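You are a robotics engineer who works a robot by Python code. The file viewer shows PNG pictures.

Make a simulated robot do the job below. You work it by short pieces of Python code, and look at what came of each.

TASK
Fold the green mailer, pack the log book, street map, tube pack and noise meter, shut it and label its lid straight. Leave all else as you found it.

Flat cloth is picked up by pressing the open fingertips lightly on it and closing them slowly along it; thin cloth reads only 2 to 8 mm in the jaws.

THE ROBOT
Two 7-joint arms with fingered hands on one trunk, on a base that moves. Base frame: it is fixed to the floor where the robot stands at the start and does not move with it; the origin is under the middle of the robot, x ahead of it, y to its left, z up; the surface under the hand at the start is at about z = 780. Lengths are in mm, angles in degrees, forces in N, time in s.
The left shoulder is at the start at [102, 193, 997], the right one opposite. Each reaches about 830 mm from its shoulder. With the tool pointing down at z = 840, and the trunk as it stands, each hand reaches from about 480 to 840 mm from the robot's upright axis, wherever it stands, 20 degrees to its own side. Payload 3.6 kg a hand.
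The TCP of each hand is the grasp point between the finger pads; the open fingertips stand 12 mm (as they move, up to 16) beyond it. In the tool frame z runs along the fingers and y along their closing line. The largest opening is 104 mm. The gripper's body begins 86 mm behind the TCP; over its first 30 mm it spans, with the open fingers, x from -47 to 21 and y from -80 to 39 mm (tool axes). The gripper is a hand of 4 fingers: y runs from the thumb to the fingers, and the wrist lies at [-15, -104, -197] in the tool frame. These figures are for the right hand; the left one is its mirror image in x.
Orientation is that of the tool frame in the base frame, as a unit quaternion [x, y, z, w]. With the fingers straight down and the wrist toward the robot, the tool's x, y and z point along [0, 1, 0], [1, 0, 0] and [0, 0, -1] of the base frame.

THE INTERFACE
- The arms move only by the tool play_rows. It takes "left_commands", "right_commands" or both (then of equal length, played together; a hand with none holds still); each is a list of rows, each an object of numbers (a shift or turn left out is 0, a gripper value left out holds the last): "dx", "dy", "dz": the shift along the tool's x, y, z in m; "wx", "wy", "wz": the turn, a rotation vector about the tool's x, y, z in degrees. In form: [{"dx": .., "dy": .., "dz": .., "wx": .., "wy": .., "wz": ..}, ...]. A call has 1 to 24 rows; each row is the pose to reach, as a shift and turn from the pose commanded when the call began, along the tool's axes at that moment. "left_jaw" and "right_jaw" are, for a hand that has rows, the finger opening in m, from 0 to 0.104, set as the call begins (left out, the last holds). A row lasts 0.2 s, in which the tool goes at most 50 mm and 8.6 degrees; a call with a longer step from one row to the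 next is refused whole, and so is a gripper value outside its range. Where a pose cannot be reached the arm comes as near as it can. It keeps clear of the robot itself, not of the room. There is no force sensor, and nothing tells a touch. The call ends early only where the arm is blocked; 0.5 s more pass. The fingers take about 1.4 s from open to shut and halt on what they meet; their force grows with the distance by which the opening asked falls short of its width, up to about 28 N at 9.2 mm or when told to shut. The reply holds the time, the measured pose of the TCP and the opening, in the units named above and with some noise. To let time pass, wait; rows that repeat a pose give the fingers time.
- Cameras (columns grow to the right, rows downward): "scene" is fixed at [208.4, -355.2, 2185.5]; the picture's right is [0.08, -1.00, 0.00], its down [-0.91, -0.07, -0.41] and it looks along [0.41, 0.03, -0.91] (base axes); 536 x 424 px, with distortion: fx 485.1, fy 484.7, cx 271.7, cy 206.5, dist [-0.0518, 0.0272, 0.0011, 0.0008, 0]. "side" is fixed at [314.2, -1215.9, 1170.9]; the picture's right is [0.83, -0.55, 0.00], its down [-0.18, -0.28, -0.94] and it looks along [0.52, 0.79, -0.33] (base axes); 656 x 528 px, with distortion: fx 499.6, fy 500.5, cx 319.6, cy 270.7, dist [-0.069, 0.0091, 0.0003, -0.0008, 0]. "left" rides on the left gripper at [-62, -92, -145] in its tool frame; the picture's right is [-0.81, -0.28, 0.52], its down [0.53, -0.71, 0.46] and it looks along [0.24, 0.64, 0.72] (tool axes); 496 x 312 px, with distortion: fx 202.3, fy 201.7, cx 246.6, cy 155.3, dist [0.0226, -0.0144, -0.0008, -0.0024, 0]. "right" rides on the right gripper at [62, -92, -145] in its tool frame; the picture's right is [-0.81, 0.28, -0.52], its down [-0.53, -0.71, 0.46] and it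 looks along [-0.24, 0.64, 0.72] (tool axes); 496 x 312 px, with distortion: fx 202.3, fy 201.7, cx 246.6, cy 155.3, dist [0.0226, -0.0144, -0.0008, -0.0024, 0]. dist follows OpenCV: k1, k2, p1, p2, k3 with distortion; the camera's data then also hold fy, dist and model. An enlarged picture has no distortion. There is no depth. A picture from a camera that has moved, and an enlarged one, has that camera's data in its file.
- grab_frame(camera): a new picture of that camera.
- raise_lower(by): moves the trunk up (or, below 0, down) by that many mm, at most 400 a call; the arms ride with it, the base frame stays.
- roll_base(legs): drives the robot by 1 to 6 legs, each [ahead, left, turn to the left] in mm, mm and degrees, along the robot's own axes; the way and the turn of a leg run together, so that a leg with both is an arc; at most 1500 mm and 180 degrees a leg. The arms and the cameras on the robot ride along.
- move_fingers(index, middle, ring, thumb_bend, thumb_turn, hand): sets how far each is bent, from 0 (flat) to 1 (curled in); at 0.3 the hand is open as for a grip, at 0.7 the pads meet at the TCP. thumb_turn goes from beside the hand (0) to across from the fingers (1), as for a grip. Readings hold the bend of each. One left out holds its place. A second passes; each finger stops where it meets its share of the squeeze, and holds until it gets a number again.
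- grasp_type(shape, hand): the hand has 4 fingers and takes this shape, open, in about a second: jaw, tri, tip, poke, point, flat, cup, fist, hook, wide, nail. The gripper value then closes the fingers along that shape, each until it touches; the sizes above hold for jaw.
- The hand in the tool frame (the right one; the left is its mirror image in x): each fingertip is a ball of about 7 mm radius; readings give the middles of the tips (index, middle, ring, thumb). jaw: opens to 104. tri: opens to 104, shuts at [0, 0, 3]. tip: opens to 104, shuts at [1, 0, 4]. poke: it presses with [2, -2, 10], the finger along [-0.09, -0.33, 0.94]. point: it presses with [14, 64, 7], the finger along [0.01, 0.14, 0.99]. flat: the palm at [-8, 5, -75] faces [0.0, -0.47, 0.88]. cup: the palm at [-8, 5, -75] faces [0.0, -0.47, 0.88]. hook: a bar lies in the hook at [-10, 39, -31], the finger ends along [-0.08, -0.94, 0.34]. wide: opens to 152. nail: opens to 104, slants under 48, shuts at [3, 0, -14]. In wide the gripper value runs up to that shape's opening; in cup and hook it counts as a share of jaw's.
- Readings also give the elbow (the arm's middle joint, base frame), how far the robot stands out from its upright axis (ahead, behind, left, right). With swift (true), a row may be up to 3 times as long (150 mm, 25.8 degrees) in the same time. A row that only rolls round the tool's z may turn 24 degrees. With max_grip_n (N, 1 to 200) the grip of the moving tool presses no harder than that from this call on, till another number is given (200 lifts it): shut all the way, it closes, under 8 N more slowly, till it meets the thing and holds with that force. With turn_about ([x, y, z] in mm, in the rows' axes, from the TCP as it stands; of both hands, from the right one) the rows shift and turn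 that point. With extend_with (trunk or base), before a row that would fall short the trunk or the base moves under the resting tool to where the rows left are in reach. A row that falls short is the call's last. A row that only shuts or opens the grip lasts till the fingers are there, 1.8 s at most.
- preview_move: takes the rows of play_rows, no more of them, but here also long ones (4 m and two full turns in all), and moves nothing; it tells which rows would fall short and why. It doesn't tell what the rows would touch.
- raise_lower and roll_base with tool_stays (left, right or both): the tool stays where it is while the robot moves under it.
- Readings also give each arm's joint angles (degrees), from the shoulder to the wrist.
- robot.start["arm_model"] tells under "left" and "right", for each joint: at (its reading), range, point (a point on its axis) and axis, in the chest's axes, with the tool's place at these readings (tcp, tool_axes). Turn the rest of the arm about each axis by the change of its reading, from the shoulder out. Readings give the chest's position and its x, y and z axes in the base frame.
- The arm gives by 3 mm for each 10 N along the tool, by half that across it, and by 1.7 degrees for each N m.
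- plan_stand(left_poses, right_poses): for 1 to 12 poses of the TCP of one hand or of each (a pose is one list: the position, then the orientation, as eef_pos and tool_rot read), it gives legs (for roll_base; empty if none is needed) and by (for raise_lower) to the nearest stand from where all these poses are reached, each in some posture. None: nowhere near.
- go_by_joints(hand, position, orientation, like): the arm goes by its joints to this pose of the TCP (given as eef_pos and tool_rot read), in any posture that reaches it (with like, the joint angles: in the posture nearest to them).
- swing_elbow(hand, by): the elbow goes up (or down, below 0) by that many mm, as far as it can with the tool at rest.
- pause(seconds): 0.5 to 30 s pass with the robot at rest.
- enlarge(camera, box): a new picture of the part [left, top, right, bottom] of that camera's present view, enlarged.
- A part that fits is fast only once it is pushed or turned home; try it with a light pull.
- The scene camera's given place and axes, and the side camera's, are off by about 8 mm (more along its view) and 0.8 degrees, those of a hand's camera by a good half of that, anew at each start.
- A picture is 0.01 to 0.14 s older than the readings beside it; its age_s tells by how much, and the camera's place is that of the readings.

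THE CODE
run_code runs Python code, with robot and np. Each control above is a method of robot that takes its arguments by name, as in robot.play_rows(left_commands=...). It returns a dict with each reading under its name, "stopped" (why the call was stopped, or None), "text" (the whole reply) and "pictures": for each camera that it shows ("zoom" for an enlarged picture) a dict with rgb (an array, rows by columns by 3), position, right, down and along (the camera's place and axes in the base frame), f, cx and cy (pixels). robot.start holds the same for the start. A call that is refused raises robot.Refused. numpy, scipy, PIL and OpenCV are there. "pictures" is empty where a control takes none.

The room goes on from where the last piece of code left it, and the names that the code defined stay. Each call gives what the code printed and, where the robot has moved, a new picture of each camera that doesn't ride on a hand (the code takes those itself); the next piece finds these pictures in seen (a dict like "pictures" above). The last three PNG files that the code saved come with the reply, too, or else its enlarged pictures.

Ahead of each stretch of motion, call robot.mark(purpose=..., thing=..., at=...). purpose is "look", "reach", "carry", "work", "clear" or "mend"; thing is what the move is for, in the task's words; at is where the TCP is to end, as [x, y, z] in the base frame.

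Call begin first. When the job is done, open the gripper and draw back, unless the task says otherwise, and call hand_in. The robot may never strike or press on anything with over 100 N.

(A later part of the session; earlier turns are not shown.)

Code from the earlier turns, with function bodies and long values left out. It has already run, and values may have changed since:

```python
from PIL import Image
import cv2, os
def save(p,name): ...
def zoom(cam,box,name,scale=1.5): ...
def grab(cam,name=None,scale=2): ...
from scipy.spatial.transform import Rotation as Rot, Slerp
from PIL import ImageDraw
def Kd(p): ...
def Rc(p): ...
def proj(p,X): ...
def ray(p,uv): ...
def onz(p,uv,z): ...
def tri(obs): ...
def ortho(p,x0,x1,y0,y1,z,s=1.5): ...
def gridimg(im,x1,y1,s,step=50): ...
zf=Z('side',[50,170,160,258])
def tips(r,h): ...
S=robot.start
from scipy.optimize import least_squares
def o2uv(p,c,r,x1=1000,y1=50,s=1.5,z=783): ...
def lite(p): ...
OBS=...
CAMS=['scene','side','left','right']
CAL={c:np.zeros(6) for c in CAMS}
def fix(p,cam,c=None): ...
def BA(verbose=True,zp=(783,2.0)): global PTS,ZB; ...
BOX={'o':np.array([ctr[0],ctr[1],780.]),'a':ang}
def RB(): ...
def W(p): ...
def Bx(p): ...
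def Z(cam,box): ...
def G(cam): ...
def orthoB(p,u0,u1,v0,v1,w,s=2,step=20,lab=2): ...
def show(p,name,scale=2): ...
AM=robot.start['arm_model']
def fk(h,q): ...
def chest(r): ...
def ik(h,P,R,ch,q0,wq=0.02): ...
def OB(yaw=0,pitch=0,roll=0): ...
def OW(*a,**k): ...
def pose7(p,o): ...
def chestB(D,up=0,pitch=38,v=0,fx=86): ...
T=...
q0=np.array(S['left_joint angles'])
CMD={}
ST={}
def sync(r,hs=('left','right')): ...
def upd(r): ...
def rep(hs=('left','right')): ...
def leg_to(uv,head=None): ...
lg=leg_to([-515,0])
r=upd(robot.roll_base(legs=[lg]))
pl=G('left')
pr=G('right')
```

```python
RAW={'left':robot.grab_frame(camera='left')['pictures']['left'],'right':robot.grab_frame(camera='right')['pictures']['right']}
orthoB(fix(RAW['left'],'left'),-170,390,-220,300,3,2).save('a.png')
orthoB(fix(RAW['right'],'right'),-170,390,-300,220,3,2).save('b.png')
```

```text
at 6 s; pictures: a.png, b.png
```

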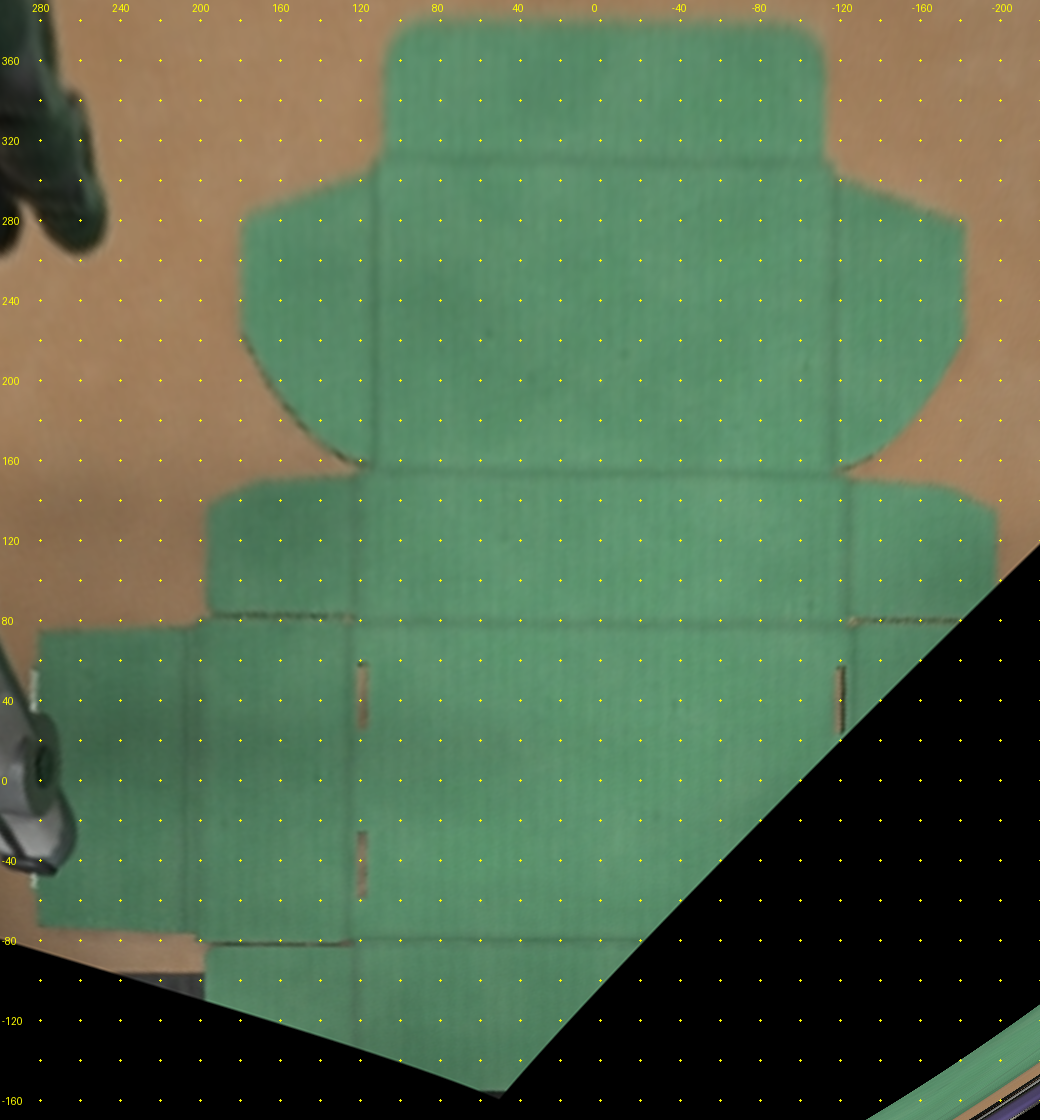

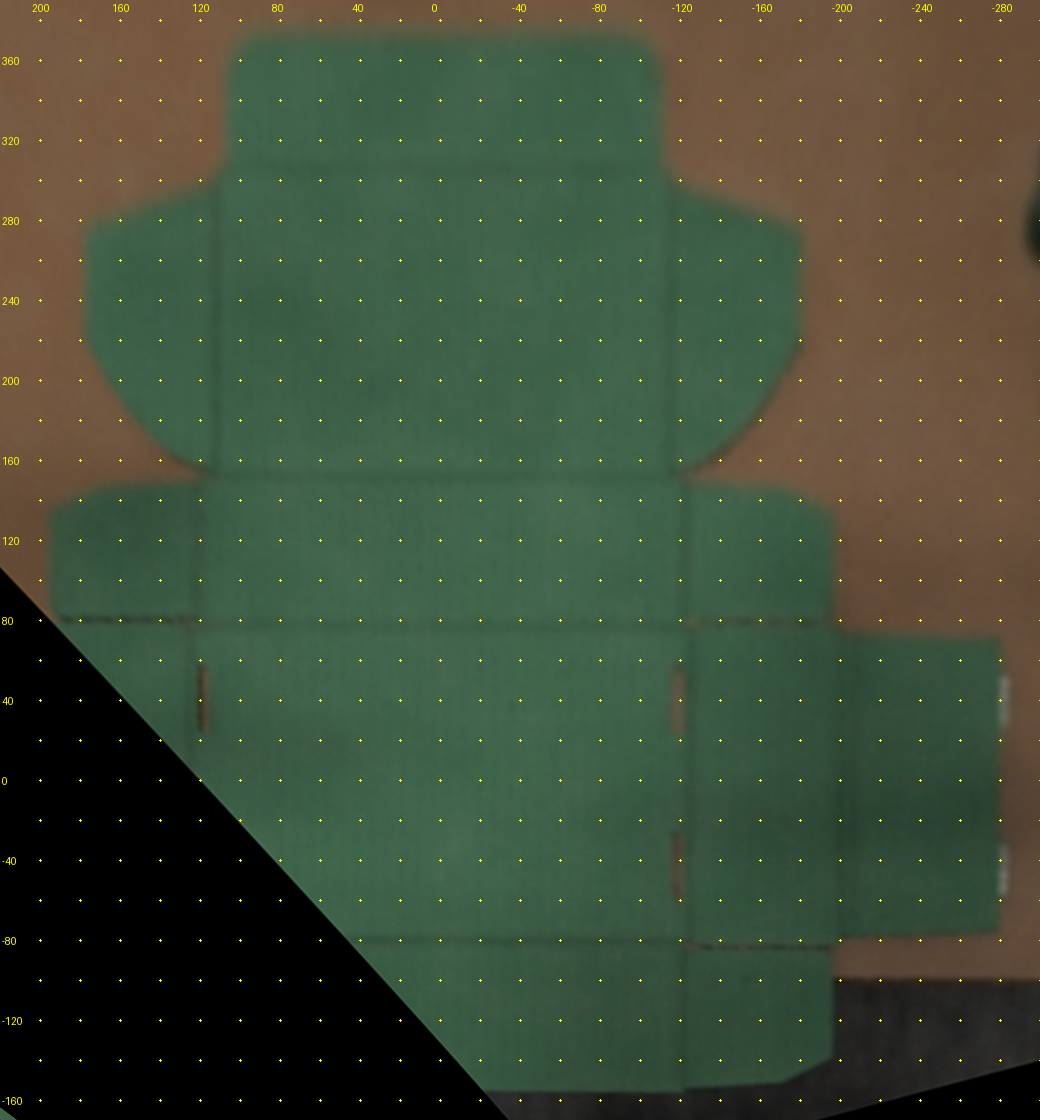

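```python
def addobs(cam,raw,d,u1,v1,s,w=3,sg=0.5):
    p=fix(raw,cam)
    for k,(c,r_) in d.items(): OBS.append((cam,lite(raw),proj(p,W([u1-r_/s,v1-c/s,w]))[0],k,sg))
addobs('left',RAW['left'],{1:(362,695),2:(362,864),3:(840,699),5:(38,631),6:(38,927),9:(243,218),10:(964,222),11:(352,616),13:(352,944)},390,300,2)
addobs('right',RAW['right'],{1:(204,698),3:(678,700),4:(677,866),7:(1000,638),8:(999,933),9:(88,230),10:(802,231),12:(687,946),14:(833,1058)},390,220,2)
BA(verbose=False); print(ZB,{c:np.round(CAL[c],2).tolist() for c in CAMS})
ctr=(PTS[1]+PTS[2]+PTS[3]+PTS[4])/4; vv=(PTS[5]+PTS[6]-PTS[7]-PTS[8]); ang=np.degrees(np.arctan2(vv[1],vv[0]))-90
print(ctr,ang); BOX.update(o=np.array([ctr[0],ctr[1],780.]),a=ang); BOX0=dict(BOX)
for k in PTS: print(k,Bx(PTS[k]))
def cur(h): return Bx(CMD[h][0]), RB().inv()*CMD[h][1]
def dense(h,wps,step=30,astep=7.5):
    """wps: (pos, rot[, step]) in the box frame -> list of poses"""
    p,R=cur(h); out=[]
    for wp in wps:
        p1=np.array(wp[0],float); R1=wp[1] if wp[1] is not None else R; st=wp[2] if len(wp)>2 else step
        a=np.degrees((R1*R.inv()).magnitude()); n=max(1,int(np.ceil(np.linalg.norm(p1-p)/st-1e-6)),int(np.ceil(a/astep-1e-6)))
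        sl=Slerp([0,1],Rot.concatenate([R,R1]))
        out+=[(p+(p1-p)*i/n,sl(i/n)) for i in range(1,n+1)]; p,R=p1,R1
    return out
def rows(h,poses):
    p0,R0_=CMD[h]; o=[]
    for p,R in poses:
        d=R0_.inv().apply(W(p)-p0)/1000; w=np.degrees((R0_.inv()*RB()*R).as_rotvec())
        o.append(dict(dx=float(d[0]),dy=float(d[1]),dz=float(d[2]),wx=float(w[0]),wy=float(w[1]),wz=float(w[2])))
    return o
def play(L=None,R=None,lj=None,rj=None,**kw):
    P={h:x for h,x in(('left',L),('right',R)) if x}; n=max(len(x) for x in P.values())
    P={h:x+[x[-1]]*(n-len(x)) for h,x in P.items()}
    nch=int(np.ceil(n/24)); sz=int(np.ceil(n/nch))
    for i in range(0,n,sz):
        a={h+'_commands':rows(h,x[i:i+sz]) for h,x in P.items()}
        if i==0:
            if lj is not None: a['left_jaw']=lj/1000
            if rj is not None: a['right_jaw']=rj/1000
        r=upd(robot.play_rows(**a,**kw))
        for h,x in P.items(): p,Rr=x[min(i+sz,n)-1]; CMD[h]=(W(p),RB()*Rr)
        if r['stopped']:
            print(r['text']); sync(r,P.keys()); return r
    return r
def prev(L=None,R=None):
    P={h:x for h,x in(('left',L),('right',R)) if x}; n=max(len(x) for x in P.values())
    idx=np.unique(np.linspace(0,n-1,min(n,24)).round().astype(int))
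    r=robot.preview_move(**{h+'_commands':rows(h,[x[min(i,len(x)-1)] for i in idx]) for h,x in P.items()}); print(r['text'])
def chk(h,poses,every=1):
    q=np.array(ST[h+'_joint angles']); ch=chest(ST)
    for i,(p,R) in enumerate(poses):
        q,e,el,wr=ik(h,W(p),RB()*R,ch,q)
        if i%every==0 or e>1 or i==len(poses)-1: print(i,p.round(),'e',round(e,1),np.round(q),'el',Bx(el).round(),'wr',Bx(wr).round())
def mark(pu,th,p): robot.mark(purpose=pu,thing=th,at=[float(x) for x in W(p)])
def at(p,R,off): return np.array(p,float)-R.apply(np.array(off,float))
```

```text
783.4077379834614 {'scene': [-2.57, -1.76, 12.37, -0.42, 0.62, -0.16], 'side': [2.78, 1.78, 13.26, 0.13, 0.25, 0.13], 'left': [-4.29, -1.97, 4.43, 0.07, -0.31, -0.15], 'right': [-2.65, 1.6, -8.36, 0.19, -0.04, -0.31]}
[ 610.7 -265.1  783.5] 14.961321564615034
1 [ 42.2 119.1   3.4]
3 [  41.4 -119.6    3.5]
4 [ -41.9 -118.7    3.5]
5 [ 72.9 280.1   3.5]
6 [-73.3 280.4   3.2]
7 [  73.3 -280.9    3.4]
8 [ -73.6 -281.1    3.3]
9 [278.5 179.    3.5]
10 [ 278.7 -180.8    3.4]
11 [ 81.3 123.7   3.3]
12 [ -81.3 -123.9    3.4]
14 [-137.  -197.4    3.4]
2 [-41.8 119.2   3.4]
13 [-81.7 124.3   3.5]
L1 [  5.  402.2  74.9]
L2 [  5.7 479.   74.5]
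L3 [118.  401.8  78.1]
L4 [120.7 479.2  75. ]
at 6 s; pictures: none, as the robot has not moved
```

```python
zff=fix(zf,'side'); Rs=Rot.from_quat(S['right_tool_rot']); Ps=np.array(S['right_eef_pos'])
def toolpt(uv,x):
    v=Rs.inv().apply(ray(zff,np.array(uv)/2)[0]); o=Rs.inv().apply(zff['position']-Ps); return o+v*(x-o[0])/v[0]
for n,uv,x in [('rMCP',(727,85),-26),('rPIP',(925,320),-36),('rDIP',(980,477),-36),('rtip',(976,570),-28),('tMCP',(220,295),0),('tIP',(196,515),-9),('ttip',(163,645),0),('mound top',(265,60),0),('mound L',(165,60),0),('mound R',(365,90),0),('mL2',(150,230),0),('mR2',(325,240),0),('tipL',(115,650),0),('tipR',(215,650),0),('tipB',(160,690),0),('nail',(108,680),0),('palm1',(450,95),-20),('palm2',(680,150),-30),('knuck',(740,30),-26),('iPIP',(812,327),-2),('iDIP',(885,465),-2),('rtipB',(970,612),-28)]:
    print(n,toolpt(uv,x))
za=Z('side',[110,0,290,190]); show(za,'a.png')
```

```text
rMCP [-26.   30.8 -81.2]
rPIP [-36.   53.8 -43.1]
rDIP [-36.   59.2 -16.8]
rtip [-28.   58.4   0.1]
tMCP [  0.  -43.  -51.4]
tIP [ -9.  -52.5 -19.3]
ttip [  0.  -59.5   2.5]
mound top [  0.  -31.1 -86.9]
mound L [  0. -45. -88.]
mound R [  0.  -17.7 -81.1]
mL2 [  0.  -51.1 -62.4]
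mR2 [  0.  -26.9 -58.5]
tipL [  0.  -66.3   2.3]
tipR [  0.  -52.3   4.3]
tipB [  0.  -61.    9.6]
nail [  0.  -68.    6.9]
palm1 [-20.   -8.5 -82.1]
palm2 [-30.   21.8 -72.3]
knuck [-26.   33.8 -89.6]
iPIP [ -2.   43.2 -37.6]
iDIP [ -2.   51.7 -13.5]
rtipB [-28.   56.6   6.9]
at 6 s; pictures: a.png
```

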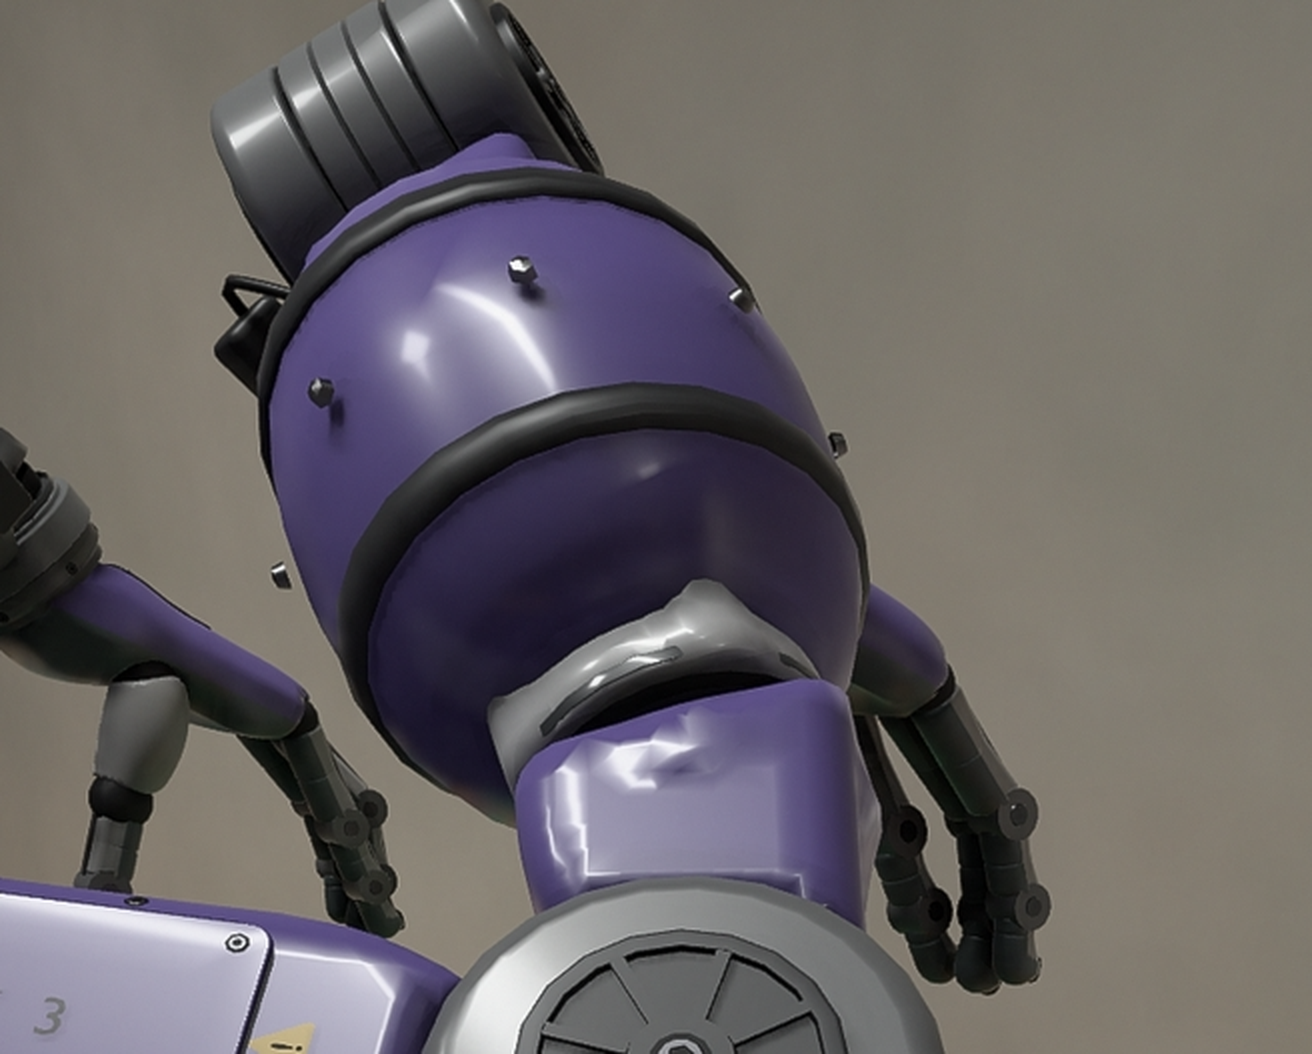

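```python
def Tr(p,R=None):
    M=np.eye(4); M[:3,3]=p
    if R is not None: M[:3,:3]=R.as_matrix()
    return M
def hinge(p,ax,a): return Tr(p)@Tr([0,0,0],Rot.from_rotvec(np.array(ax,float)*np.radians(a)))@Tr(-np.array(p,float))
HZ=1.7
def panels(a):
    g=lambda k:a.get(k,0); P={}
    T0=hinge([a.get('edge',-97),0,0],[0,-1,0],g('tilt'))@Tr([0,0,HZ])
    def rect(u0,u1,v0,v1): return [(u0,v0),(u1,v0),(u1,v1),(u0,v1)]
    P['base']=(T0,rect(-79,79,-126.5,126.5))
    TF=T0@hinge([-79,0,0],[0,1,0],g('F')); P['F']=(TF,rect(-155,-79,-123.3,123.3))
    TB=T0@hinge([79,0,0],[0,-1,0],g('B')); P['B']=(TB,rect(79,154.5,-123.3,123.3))
    TL=TB@hinge([154.5,0,0],[0,-1,0],g('lid')); P['lid']=(TL,rect(154.5,309,-115,115))
    P['tuck']=(TL@hinge([309,0,0],[0,-1,0],g('tuck')),[(309,-110),(362,-110),(373,-105),(378,-93),(378,93),(373,105),(362,110),(309,110)])
    for s,n in((1,'L'),(-1,'R')):
        m=lambda pts:[(u,s*v) for u,v in pts]
        ear=[(82.5,123.3),(82.5,193),(87,197.4),(137,197.4),(149,173),(152.5,123.3)]
        P['eF'+n]=(TF@hinge([0,s*123.3,0],[s,0,0],g('eF'+n)),m([(-u,v) for u,v in ear]))
        P['eB'+n]=(TB@hinge([0,s*123.3,0],[s,0,0],g('eB'+n)),m(ear))
        P['d'+n]=(TL@hinge([0,s*115,0],[s,0,0],g('d'+n)),m([(157,115),(160,127),(168,141),(190,161),(222,180),(279,180),(302,115)]))
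        TO=T0@hinge([0,s*126.5,0],[s,0,0],g('o'+n)); P['o'+n]=(TO,m(rect(-80.5,80.5,126.5,201.5)))
        TS=TO@hinge([0,s*201.5,0],[s,0,0],a.get('s'+n,g('i'+n)/2)); P['s'+n]=(TS,m(rect(-76,76,201.5,208.3)))
        P['i'+n]=(TS@hinge([0,s*208.3,0],[s,0,0],g('i'+n)-a.get('s'+n,g('i'+n)/2)),m([(-76,208.3),(76,208.3),(73.3,280.6),(-73.3,280.6)]))
    return P
def pp(a,k,u,v,n=0): return (panels(a)[k][0]@np.array([u,v,n,1.]))[:3]
def corners(a): return {k:(T@np.array([(u,v,0,1) for u,v in pl_]).T).T[:,:3] for k,(T,pl_) in panels(a).items()}
HO={'th':[(0,-59.5,2.5,7.3),(0,-52.5,-19.5,9),(0,-43,-51,11),(0,-31,-87,15)],'ix':[(6.6,58.5,3.5,7.3),(6.6,55,-14,8),(7,47,-39,9),(9,20,-78,10)],'md':[(-11,59.3,3.7,7.3),(-11,60,-15,8),(-11,56,-43,9),(-10,27,-85,10)],'rg':[(-28,59.3,.7,7.3),(-28,59,-17,8),(-28,54,-43,9),(-28,29,-81,10)]}
HC={'th':[(0,-8,3,7.3),(0,-17,-18,9),(0,-26,-49,11),(0,-31,-87,15)],'ix':[(6,7,4,7.3),(6,19,-8,8),(7,27,-33,9),(9,20,-78,10)],'md':[(-11,7,4,7.3),(-11,21,-8,8),(-11,33,-33,9),(-10,27,-85,10)],'rg':[(-27,8,0,7.3),(-27,21,-11,8),(-28,33,-34,9),(-28,29,-81,10)]}
def spheres(h,wd=104):
    f=wd/104; out=[]; nm=[]
    for k in HO:
        J=np.array(HO[k])*f+np.array(HC[k])*(1-f); J[:3,2]+=np.array([4,3,1])*4*f*(1-f)
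        for i in range(3):
            for t in np.linspace(0,1,4,endpoint=False): out.append(J[i]*(1-t)+J[i+1]*t); nm.append(k+str(i))
    for x in(6,-12,-31):
        for t in np.linspace(0,1,7): out.append([x*(1-.3*t)-4*t,18-85*t,-88-55*t,15+12*t]); nm.append('palm')
    out+=[[-15,-71,-153,40],[-15,-104,-197,52],[62,-92,-145,22],[35,-85,-150,14]]; nm+=['flange','wrist','cam','cam']
    out=np.array(out,float)
    if h=='left': out[:,0]*=-1
    return out,nm
def pdist(T,poly,X):
    Y=(np.linalg.inv(T)@np.c_[X,np.ones(len(X))].T).T; c=np.array(poly,np.float32)
    d=np.array([max(0,-cv2.pointPolygonTest(c,(float(y[0]),float(y[1])),True)) for y in Y]); return np.hypot(d,Y[:,2])-1.5
def clear(h,p,R,wd,a,thr=6,other=None):
    s,nm=spheres(h,wd); X=p+R.apply(s[:,:3]); o=[]
    for k,(T,poly) in panels(a).items():
        d=pdist(T,poly,X)-s[:,3]; i=d.argmin()
        if d[i]<thr: o.append(f'{k}/{nm[i]}:{d[i]:.0f}')
    d=np.hypot(np.maximum(0,a.get('edge',-97)-X[:,0]),np.maximum(0,X[:,2]))-s[:,3]; i=d.argmin()
    if d[i]<thr: o.append(f'table/{nm[i]}:{d[i]:.0f}')
    if other:
        s2,n2=spheres(other[0],other[3]); X2=other[1]+other[2].apply(s2[:,:3]); D=np.linalg.norm(X[:,None]-X2[None],axis=2)-s[:,3,None]-s2[None,:,3]; i,j=np.unravel_index(D.argmin(),D.shape)
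        if D[i,j]<45: o.append(f'HAND {nm[i]}/{n2[j]}:{D[i,j]:.0f}')
    return ' '.join(o)
def overlay(p,a,name,scale=2,hands=(),only=None):
    im=Image.fromarray(p['rgb']); im=im.resize((int(im.width*scale),int(im.height*scale)),Image.LANCZOS); d=ImageDraw.Draw(im)
    for k,c in corners(a).items():
        if only and k not in only: continue
        pts=np.concatenate([np.linspace(c[i],c[(i+1)%len(c)],6) for i in range(len(c))]); Xw=W(pts)
        ok=(Xw-p['position'])@p['along']>0.45*np.linalg.norm(Xw-p['position'],axis=1); uv=(proj(p,Xw)+.5)*scale
        for i in range(len(uv)-1):
            if ok[i] and ok[i+1]: d.line([tuple(uv[i]),tuple(uv[i+1])],fill=(255,60,60))
    for h in hands:
        for uv in (proj(p,tips(ST,h))+.5)*scale: d.ellipse([uv[0]-3,uv[1]-3,uv[0]+3,uv[1]+3],outline=(255,255,0))
    im.save(name)
TH=np.array([0,-59.5,2.5]); IXR=np.array([6.6,58.5,3.5]); MDR=np.array([-11.1,59.3,3.7])
# hold A
RA=OB(80,0,0); pA=np.array([-5,-45,3.2+11-2.5])
print('holdA',clear('right',pA,RA,104,{'F':120}))
chk('right',dense('right',[(pA+[0,0,30],RA),(pA,RA)]),3)
def frontpose(th,r=62,v=75,R=None):
    t=np.radians(th); c=np.array([-79,v,HZ])+r*np.array([-np.cos(t),0,np.sin(t)])+8.8*np.array([-np.sin(t),0,-np.cos(t)]); return at(c,R,TH),R
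FP=[frontpose(th,r,R=OB(-10,pt)) for th,r,pt in[(-12,66,50),(0,66,50),(15,66,50),(30,64,50),(45,62,48),(60,62,45),(75,62,42),(90,62,39),(105,62,36),(118,62,33)]]
for th,(p,R) in zip([0,0,15,30,45,60,75,90,105,118],FP): print(th,p,clear('left',p,R,104,{'F':th},other=('right',pA,RA,104)))
chk('left',dense('left',[(FP[0][0]+[-35,0,45],FP[0][1])])+FP,1)
```

```text
holdA base/md0:-3 table/md0:1
0 [ -43. -199.  247.] e 0.0 [  99.   51.  -31.  127.   68. -109.   47.] el [-235. -423.  252.] wr [-144. -227.  444.]
3 [ -31. -153.  185.] e 0.0 [ 89.  49. -33. 126.  67. -94.  28.] el [-241. -415.  214.] wr [-115. -216.  382.]
6 [ -20. -107.  124.] e 0.0 [ 84.  44. -38. 118.  70. -84.   5.] el [-236. -392.  181.] wr [ -74. -197.  321.]
9 [ -9. -60.  62.] e 0.0 [ 82.  35. -44. 105.  75. -79. -21.] el [-219. -353.  156.] wr [ -25. -165.  259.]
11 [ -5. -45.  12.] e 0.0 [ 80.  32. -48.  97.  75. -76. -33.] el [-220. -336.  139.] wr [  -8. -150.  209.]
0 [-105.9   68.7   26.6] F/th1:-8
0 [-109.2   68.7   40.1] F/th0:-9
15 [-109.2   68.7   57.5] F/th0:-9
30 [-103.    68.7   73.3] F/th0:-7
45 [-91.7  68.4  85.2] F/th0:-5
60 [-77.9  68.   94.8] F/th0:-2
75 [-61.6  67.6 101. ] F/th0:0
90 [-43.8  67.2 103.1] F/th0:-0
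105 [-25.5  66.9 100.9] F/th0:0
118 [-9.9 66.6 95.1] F/th0:0
0 [-24. 175. 222.] e 0.0 [  93.   44.  -32.  131.   52. -111.   54.] el [-215.  402.  219.] wr [-146.  195.  408.]
1 [-38. 162. 203.] e 0.0 [  87.   46.  -33.  140.   46. -108.   57.] el [-231.  409.  202.] wr [-178.  185.  377.]
2 [-53. 148. 185.] e 14.8 [  83.   44.  -34.  143.   39. -106.   57.] el [-237.  402.  181.] wr [-189.  175.  353.]
3 [-68. 135. 166.] e 38.9 [  76.   38.  -33.  143.   30. -107.   51.] el [-239.  375.  144.] wr [-188.  160.  331.]
4 [-82. 122. 147.] e 60.5 [  62.   21.  -26.  143.   10. -109.   33.] el [-263.  296.   69.] wr [-193.  138.  301.]
5 [-97. 108. 128.] e 74.1 [ 25. -13. -25. 143. -33. -69.   2.] el [-449.  113.   12.] wr [-241.   79.  211.]
6 [-112.   95.  109.] e 60.8 [ -0.  -9. -19. 143. -22. -27.   2.] el [-577.  138.   43.] wr [-302.  106.  125.]
7 [-126.   82.   90.] e 40.0 [ -8.  -6. -19. 143. -20. -16.   3.] el [-613.  157.   61.] wr [-330.  112.  106.]
8 [-141.   69.   72.] e 16.8 [-13.  -3. -20. 143. -20.  -9.   3.] el [-636.  170.   78.] wr [-352.  114.   95.]
9 [-106.   69.   27.] e 0.0 [ -5.  -1. -17. 137. -16. -13.   5.] el [-600.  183.   50.] wr [-318.  121.   73.]
10 [-109.   69.   40.] e 0.0 [ -5.  -1. -18. 139. -17. -16.   5.] el [-602.  183.   51.] wr [-322.  121.   87.]
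11 [-109.   69.   57.] e 0.0 [ -4.  -1. -19. 143. -17. -20.   4.] el [-599.  184.   49.] wr [-322.  121.  104.]
12 [-103.   69.   73.] e 6.5 [ -2.  -2. -19. 143. -17. -21.   4.] el [-589.  179.   43.] wr [-314.  119.  112.]
13 [-92.  68.  85.] e 13.6 [  2.  -3. -20. 143. -16. -27.   3.] el [-568.  172.   33.] wr [-299.  115.  123.]
14 [-78.  68.  95.] e 18.4 [  8.  -5. -20. 143. -15. -35.   0.] el [-539.  160.   22.] wr [-279.  111.  140.]
15 [-62.  68. 101.] e 16.8 [ 15.  -8. -19. 143. -12. -46.  -3.] el [-503.  146.   13.] wr [-258.  111.  162.]
16 [-44.  67. 103.] e 8.0 [ 21. -10. -17. 143. -10. -57.  -6.] el [-467.  134.    9.] wr [-238.  114.  185.]
17 [-25.  67. 101.] e 0.0 [ 27. -11. -15. 142.  -8. -64.  -7.] el [-437.  130.    8.] wr [-220.  116.  199.]
18 [-10.  67.  95.] e 0.0 [ 31. -12. -14. 138.  -8. -68.  -7.] el [-414.  126.    9.] wr [-199.  115.  204.]
at 6 s; pictures: none, as the robot has not moved
```

```python
def ik(h,P,R,ch,q0,wq=0.02,mid=True):
    c,C=ch; Pc=C.T@(P-c); Rc_=C.T@R.as_matrix(); rg=np.array(AM[h]['range']); q0=np.clip(q0,rg[:,0]+1.1,rg[:,1]-1.1)
    def f(q):
        p,Rm,_=fk(h,q); return np.r_[p-Pc,200*Rot.from_matrix(Rm@Rc_.T).as_rotvec(),wq*(q-q0),0.01*(q[1]-40)]
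    s=least_squares(f,q0,bounds=(rg[:,0]+1,rg[:,1]-1),max_nfev=60)
    pts=fk(h,s.x)[2]; return s.x,np.linalg.norm(s.fun[:6]),c+C@pts[3],c+C@pts[5]
RGL=np.array([27.6,60.1,-0.2]); MDL=np.array([11.8,59.2,4.1]); IXL=np.array([-4.9,57.2,3.0])
def frontpose(th,r,R,v=70):
    t=np.radians(th); n=np.array([-np.sin(t),0,-np.cos(t)])
    off=min([RGL,MDL,IXL],key=lambda o:R.apply(o)@n)
    c=np.array([-79,v,HZ])+r*np.array([-np.cos(t),0,np.sin(t)])+9.3*n; p=at(c,R,off); p[1]=at(c,R,MDL)[1]; return p,R
spec=[(-10,62,-35,55),(0,62,-35,55),(15,62,-35,54),(30,62,-35,52),(45,62,-35,49),(60,62,-35,45),(75,62,-35,41),(90,62,-35,37),(105,62,-35,33),(118,62,-35,30)]
FP=[frontpose(th,r,OB(yw,pt)) for th,r,yw,pt in spec]
for s_,(p,R) in zip(spec,FP): print(s_[0],p,clear('left',p,R,104,{'F':max(0,s_[0])},other=('right',pA,RA,104)))
p0,Rf=FP[0]
APP=dense('left',[(at([-60,170,130],OB(-45,22),MDL),OB(-45,22)),(at([-165,120,35],OB(-45,45),MDL),OB(-45,45)),(p0+[-36,12,0],Rf)],step=40)
for p,R in APP: print(p,clear('left',p,R,104,{},10))
chk('left',APP+FP,1)
prev(L=APP+FP)
```

```text
-10 [-182.4   81.7  -67.6] F/rg1:-2
0 [-184.9   81.7  -56.9] F/rg1:-9
15 [-185.9   82.2  -40. ] F/rg1:-6
30 [-183.4   83.1  -22.8] F/rg1:-3
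45 [-177.4   84.4   -6.5] F/rg1:0
60 [-168.6   86.     8.1] F/rg0:1
75 [-156.9   87.5   19.6] F/rg0:1
90 [-143.3   88.9   27.4] F/rg0:0
105 [-129.    90.1   31.1] F/rg0:0
118 [-116.5   90.9   30.6] F/rg0:-0
[-23.1 190.  222.5] 
[-37.3 192.  204. ] 
[-51.5 193.9 185.6] 
[-65.7 195.8 167.1] 
[-79.9 197.7 148.6] 
[-94.1 199.6 130.1] 
[-108.2  201.6  111.6] 
[-127.6  189.9   88.5] 
[-146.9  178.3   65.4] 
[-166.3  166.6   42.3] 
[-185.6  155.    19.2] 
[-205.   143.3   -4. ] 
[-209.5  126.8  -25.2] F/rg0:9
[-213.9  110.3  -46.4] F/rg0:4
[-218.4   93.7  -67.6] 
0 [-23. 190. 223.] e 0.0 [  91.   47.  -28.  128.   58. -108.   46.] el [-228.  414.  218.] wr [-135.  222.  414.]
1 [-37. 192. 204.] e 0.0 [  81.   51.  -21.  134.   60. -100.   41.] el [-260.  432.  198.] wr [-154.  241.  388.]
2 [-51. 194. 186.] e 0.0 [ 69.  54. -13. 138.  61. -91.  34.] el [-297.  445.  179.] wr [-172.  260.  363.]
3 [-66. 196. 167.] e 0.0 [ 55.  54.  -2. 140.  63. -84.  25.] el [-335.  449.  156.] wr [-187.  278.  336.]
4 [-80. 198. 149.] e 0.0 [ 42.  51.   8. 142.  65. -79.  13.] el [-373.  442.  128.] wr [-200.  297.  309.]
5 [-94. 200. 130.] e 0.0 [ 31.  47.  16. 142.  70. -74.  -1.] el [-409.  428.  105.] wr [-210.  315.  282.]
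6 [-108.  202.  112.] e 0.0 [ 24.  42.  22. 140.  77. -72. -16.] el [-441.  414.   88.] wr [-218.  333.  255.]
7 [-128.  190.   89.] e 0.0 [ 14.  35.  24. 143.  76. -66. -24.] el [-488.  385.   70.] wr [-246.  329.  218.]
8 [-147.  178.   65.] e 1.3 [  5.  29.  25. 143.  78. -59. -35.] el [-535.  356.   65.] wr [-271.  326.  179.]
9 [-166.  167.   42.] e 0.0 [ -3.  23.  23. 142.  83. -53. -49.] el [-578.  329.   70.] wr [-297.  319.  141.]
10 [-186.  155.   19.] e 0.0 [-10.  18.  21. 139.  91. -49. -65.] el [-610.  302.   79.] wr [-322.  312.  102.]
11 [-205.  143.   -4.] e 0.0 [-13.  12.  19. 134. 101. -50. -82.] el [-632.  273.   85.] wr [-345.  305.   62.]
12 [-209.  127.  -25.] e 0.0 [-15.   7.  15. 130. 105. -47. -94.] el [-642.  245.   87.] wr [-362.  282.   28.]
13 [-214.  110.  -46.] e 0.0 [ -16.    3.   11.  125.  111.  -47. -107.] el [-648.  217.   88.] wr [-377.  258.   -6.]
14 [-218.   94.  -68.] e 0.0 [ -16.   -2.    9.  118.  118.  -48. -120.] el [-648.  190.   87.] wr [-391.  233.  -40.]
15 [-182.   82.  -68.] e 0.0 [ -10.    1.    4.  117.  116.  -41. -117.] el [-624.  206.   67.] wr [-355.  221.  -40.]
16 [-185.   82.  -57.] e 0.0 [ -12.    4.    2.  120.  118.  -38. -117.] el [-629.  220.   72.] wr [-358.  221.  -29.]
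17 [-186.   82.  -40.] e 0.0 [ -13.    8.    0.  124.  117.  -32. -114.] el [-634.  243.   79.] wr [-358.  221.   -8.]
18 [-183.   83.  -23.] e 0.0 [ -14.   15.   -3.  130.  114.  -24. -108.] el [-630.  277.   85.] wr [-355.  221.   16.]
19 [-177.   84.   -7.] e 0.0 [ -11.   30.  -10.  135.  112.   -7. -100.] el [-602.  348.   99.] wr [-347.  221.   44.]
20 [-169.   86.    8.] e 0.0 [-11.  14.  -0. 140.  70. -27. -61.] el [-620.  272.   75.] wr [-335.  221.   74.]
21 [-157.   88.   20.] e 2.7 [ -6.  12.   1. 143.  57. -36. -47.] el [-602.  262.   59.] wr [-318.  221.   97.]
22 [-143.   89.   27.] e 10.1 [ -0.  17.  -1. 143.  49. -39. -33.] el [-570.  288.   48.] wr [-295.  223.  110.]
23 [-129.   90.   31.] e 11.9 [  7.  22.  -3. 143.  41. -44. -19.] el [-533.  314.   42.] wr [-272.  221.  128.]
24 [-116.   91.   31.] e 8.3 [ 13.  26.  -6. 143.  35. -49. -10.] el [-502.  329.   39.] wr [-256.  217.  142.]
left hand would fall short: row 22, 23, 24 (row 22: joint 4 at its end (1 is at the shoulder); short by 13.0 mm and 4.0 degrees; the last pose is in reach with the trunk moved by 50.0 mm; with extend_with the robot looks for a place from which the rows are in reach)
left fingertips at the last pose, as now bent (base frame): [[522.0, -230.0, 837.0], [529.0, -214.0, 837.0], [534.0, -198.0, 841.0], [428.0, -190.0, 779.0]]
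at 6 s; pictures: scene, side
```

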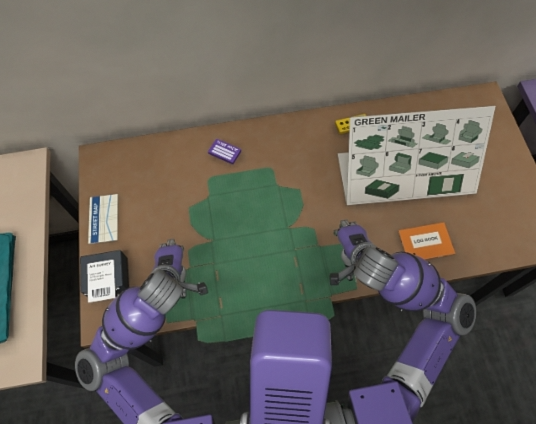

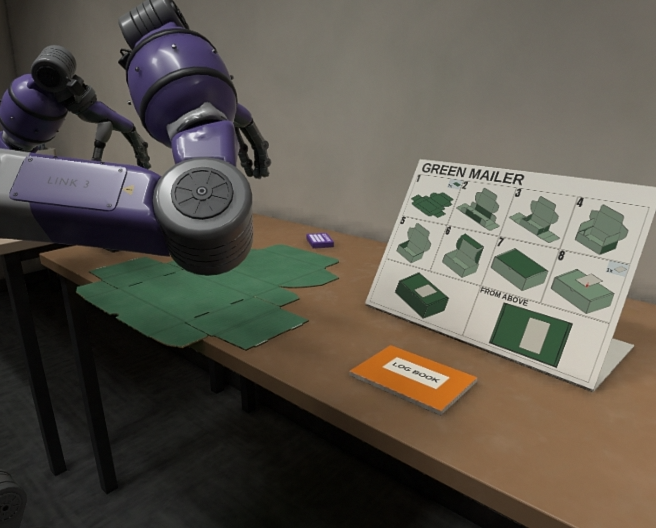

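```python
mark('reach','green mailer',pA)
r=upd(robot.roll_base(legs=[leg_to([-586,0])])); sync(r); rep()
spec=[(-10,62,-35,52),(0,62,-35,52),(15,62,-35,51),(30,62,-35,49),(45,62,-35,46),(60,62,-35,42),(75,62,-35,38),(90,62,-35,34),(105,62,-35,30),(115,62,-35,27)]
FP=[frontpose(th,r_,OB(yw,pt)) for th,r_,yw,pt in spec]
p0,Rf=FP[0]
APP=dense('left',[(at([-80,150,130],OB(-35,20),MDL),OB(-35,20)),(at([-170,105,35],OB(-38,42),MDL),OB(-38,42)),(p0+[-36,12,0],Rf)],step=40)
for p,R in APP: print(p,clear('left',p,R,104,{},10))
chk('left',APP+FP,2)
prev(L=APP+FP)
```

```text
left tcp [-79.7 187.6 241.9] err [0. 0. 0.] rot err [0. 0. 0.] w 103.8 jaw q [  99.   42.  -32.  122.   56. -115.   50.] el [-272.  392.  237.]
   tips [[-22.5, 182.7, 238.8], [-20.5, 199.4, 237.7], [-19.6, 215.1, 242.1], [-139.3, 187.6, 239.8]]
right tcp [-116.1 -214.3  266.6] err [0. 0. 0.] rot err [ 0. -0.  0.] w 103.6 jaw q [ 103.   51.  -30.  126.   67. -115.   52.] el [-296. -424.  265.]
   tips [[-57.7, -207.6, 262.9], [-56.8, -225.3, 262.7], [-56.8, -242.1, 265.7], [-175.6, -214.9, 264.3]]
t 7.5 base [42.6, -416.2, 15.1] chest [-520.1    1.8  325.2]
[-88.6 185.1 220.5] 
[-97.6 182.7 199.1] 
[-106.6  180.3  177.8] 
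[-115.5  177.9  156.4] 
[-124.5  175.5  135. ] 
[-133.5  173.   113.6] 
[-153.6  160.9   84.8] 
[-173.8  148.8   56. ] 
[-193.9  136.6   27.2] 
[-214.1  124.5   -1.6] 
[-217.3  109.8  -33.6] F/rg0:6
[-220.5   95.1  -65.7] 
0 [-89. 185. 221.] e 0.0 [  92.   46.  -29.  128.   56. -108.   47.] el [-296.  408.  218.] wr [-202.  214.  411.]
2 [-107.  180.  178.] e 0.0 [ 73.  53. -21. 136.  55. -90.  37.] el [-356.  436.  180.] wr [-231.  240.  354.]
4 [-125.  175.  135.] e 0.0 [ 49.  55.  -8. 140.  55. -71.  22.] el [-426.  449.  149.] wr [-253.  267.  294.]
6 [-154.  161.   85.] e 0.0 [ 23.  49.   3. 143.  52. -53.   5.] el [-510.  431.  109.] wr [-290.  278.  218.]
8 [-194.  137.   27.] e 0.0 [  1.  44.   0. 140.  48. -25. -12.] el [-598.  409.  107.] wr [-345.  271.  124.]
10 [-217.  110.  -34.] e 0.0 [ -1.  46. -18. 127.  43.   7. -18.] el [-604.  413.  113.] wr [-382.  250.   25.]
12 [-184.   83.  -66.] e 0.0 [ 11.  40. -29. 115.  38.  15. -16.] el [-572.  385.   75.] wr [-356.  221.  -27.]
14 [-188.   84.  -38.] e 0.0 [  7.  39. -24. 122.  39.   8. -18.] el [-587.  383.   79.] wr [-359.  221.    5.]
16 [-179.   86.   -4.] e 0.0 [  6.  35. -15. 131.  38. -10. -16.] el [-597.  366.   69.] wr [-346.  221.   57.]
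18 [-159.   89.   22.] e 0.0 [ 14.  31. -11. 137.  34. -33.  -7.] el [-566.  351.   50.] wr [-317.  218.  113.]
20 [-130.   91.   34.] e 0.0 [ 27.  31. -13. 136.  33. -50.  -0.] el [-505.  351.   43.] wr [-277.  212.  152.]
21 [-121.   92.   34.] e 0.0 [ 31.  32. -15. 135.  33. -55.   2.] el [-484.  352.   44.] wr [-262.  209.  163.]
every row is in reach
left fingertips at the last pose, as now bent (base frame): [[518.0, -231.0, 837.0], [525.0, -216.0, 837.0], [530.0, -199.0, 841.0], [421.0, -190.0, 785.0]]
at 7 s; pictures: scene, side
```

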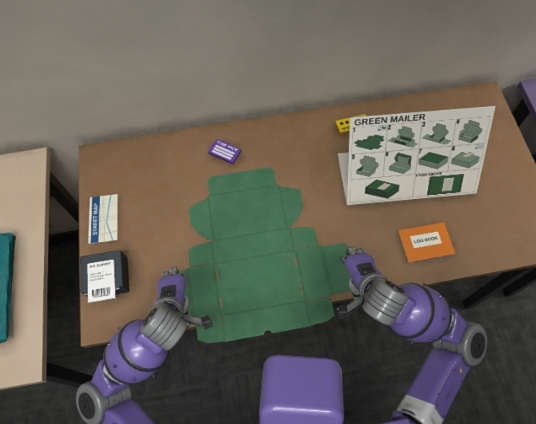

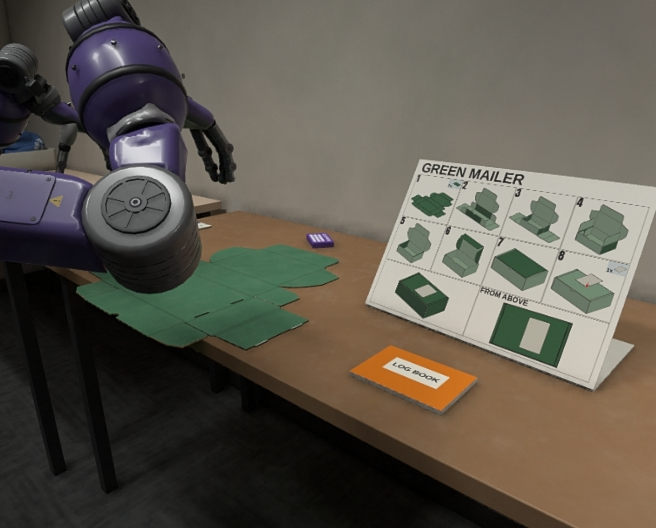

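```python
APP=dense('left',[(at([-80,150,130],OB(-35,20),MDL),OB(-35,20)),(at([-175,105,35],OB(-38,42),MDL),OB(-38,42)),(p0+[-42,14,6],Rf)],step=40)
RH=dense('right',[(pA+[0,0,22],RA,40),(pA+[0,0,6],RA,16),(pA,RA,3)],astep=8.4)
mark('reach','green mailer',pA)
r=play(L=APP,R=RH); rep()
show(G('left'),'a.png'); show(G('right'),'b.png')
```

```text
left tcp [-226.2   96.5  -58.1] err [ 0.2 -0.6  1.6] rot err [ 0.1 -0.3  0.1] w 103.9 jaw q [ -3.  35. -17. 120.   0.  16.  16.] el [-632.  364.   82.]
   tips [[-198.4, 70.9, -14.8], [-187.2, 83.4, -13.8], [-180.5, 98.0, -10.4], [-254.7, 116.6, -106.5]]
right tcp [ -4.4 -46.   13.3] err [ 0.6 -1.   1.6] rot err [0.2 0.2 0.1] w 103.4 jaw q [ 89.  25. -51.  76.  80. -75. -44.] el [-248. -304.  168.]
   tips [[-0.9, 12.8, 10.0], [16.4, 9.6, 9.2], [33.3, 7.6, 12.6], [-14.1, -104.7, 10.7]]
t 10.3 base [42.3, -416.4, 15.1] chest [-520.4    1.5  325.6]
at 10 s; pictures: scene, side, a.png, b.png
```

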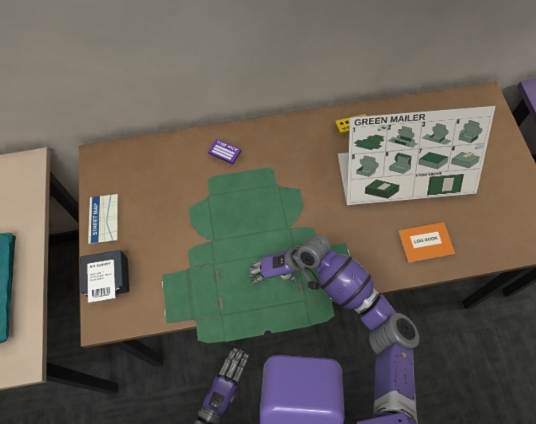

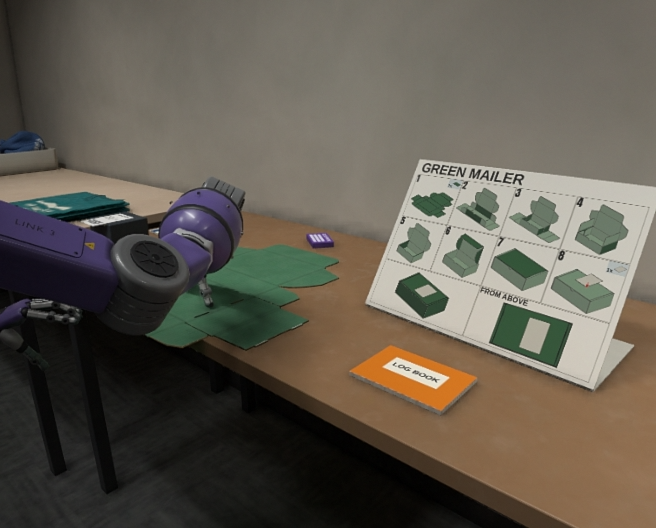

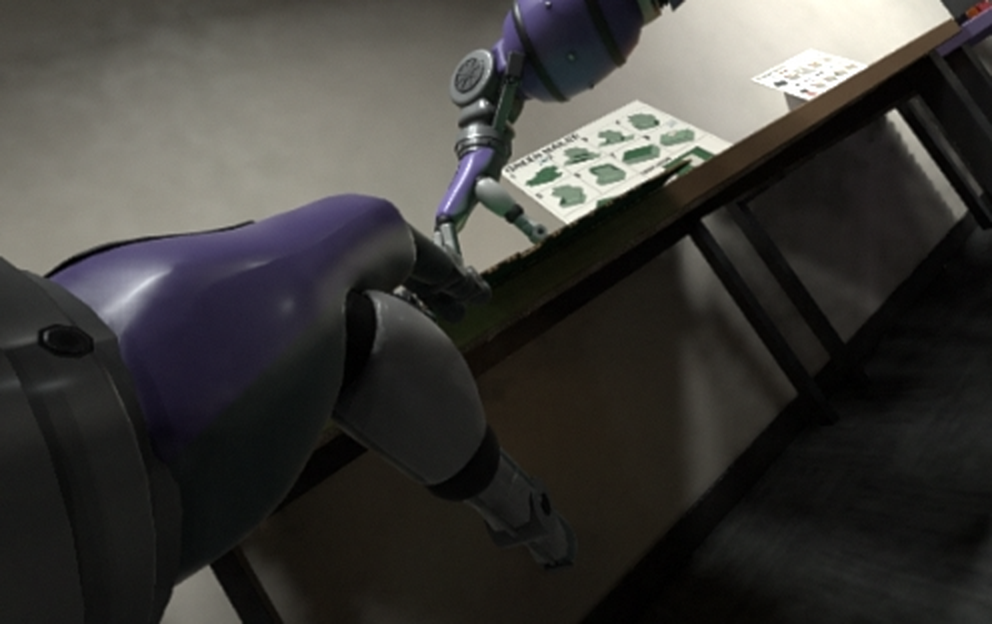

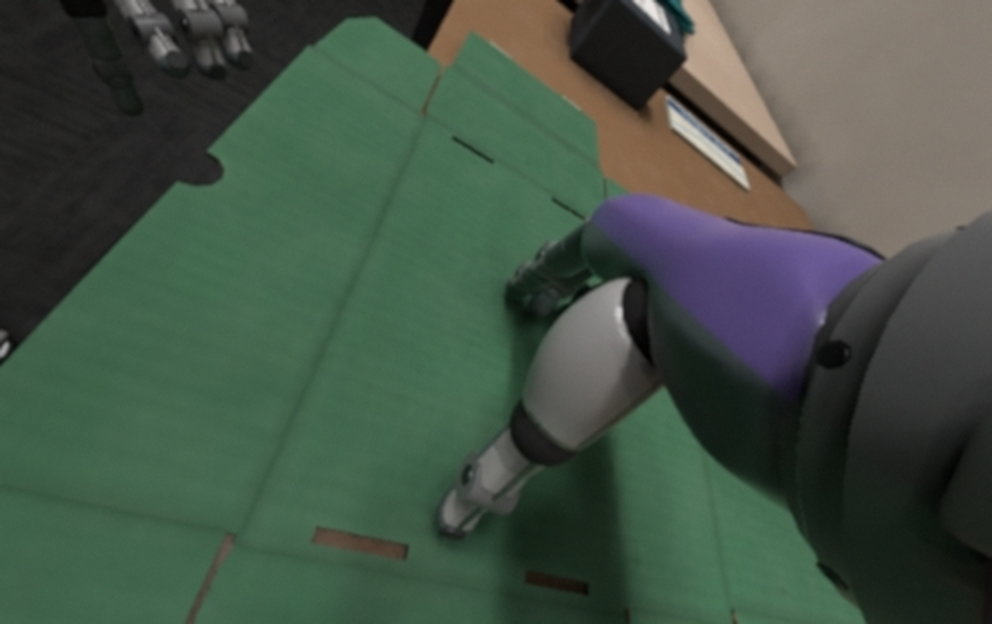

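```python
print(ST['right_fingertips'],ST['right_bend'])
pA2=pA+[0,0,-2]
mark('work','green mailer front wall',FP[-1][0])
L=dense('left',[(FP[0][0],FP[0][1],22)])+FP[1:]
r=play(L=L,R=[(pA2,RA)]); rep(); print(ST['right_fingertips'],ST['left_fingertips'])
pR=G('right'); overlay(pR,{'F':115},'a.png',hands=['left']); overlay(Z('scene',[150,220,370,380]),{'F':115},'b.png',hands=['left','right'])
```

```text
[[6.6, 58.5, 3.5], [-11.0, 58.3, 4.2], [-27.9, 59.3, 0.7], [-0.6, -59.5, 2.5]] [0.3, 0.31, 0.3, 0.3, 0.97]
left tcp [-122.3   93.2   35.4] err [-1.4  1.5  1. ] rot err [-0.1 -0.2 -0.1] w 103.9 jaw q [ 39.  49. -29. 135.  26. -45.  24.] el [-454.  418.  102.]
   tips [[-82.4, 59.1, 58.9], [-70.9, 71.5, 58.8], [-61.4, 83.7, 64.2], [-164.8, 123.0, 6.2]]
right tcp [ -3.9 -45.3  14.6] err [ 1.1 -0.3  4.9] rot err [ 0.6 -0.5 -0.1] w 99.0 jaw q [ 89.  25. -51.  77.  80. -74. -44.] el [-251. -306.  166.]
   tips [[-0.1, 13.5, 11.7], [16.0, 10.5, 11.3], [34.0, 8.2, 14.8], [-15.6, -104.6, 11.7]]
t 13.2 base [42.3, -416.3, 15.1] chest [-520.6    1.8  325.5]
[[6.6, 58.5, 3.5], [-9.8, 58.4, 4.0], [-27.9, 59.3, 0.7], [1.1, -60.5, 2.2]] [[-4.9, 57.2, 3.0], [11.8, 59.2, 4.1], [27.2, 62.3, -0.3], [0.0, -59.6, 2.2]]
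at 13 s; pictures: scene, side, a.png, b.png
```

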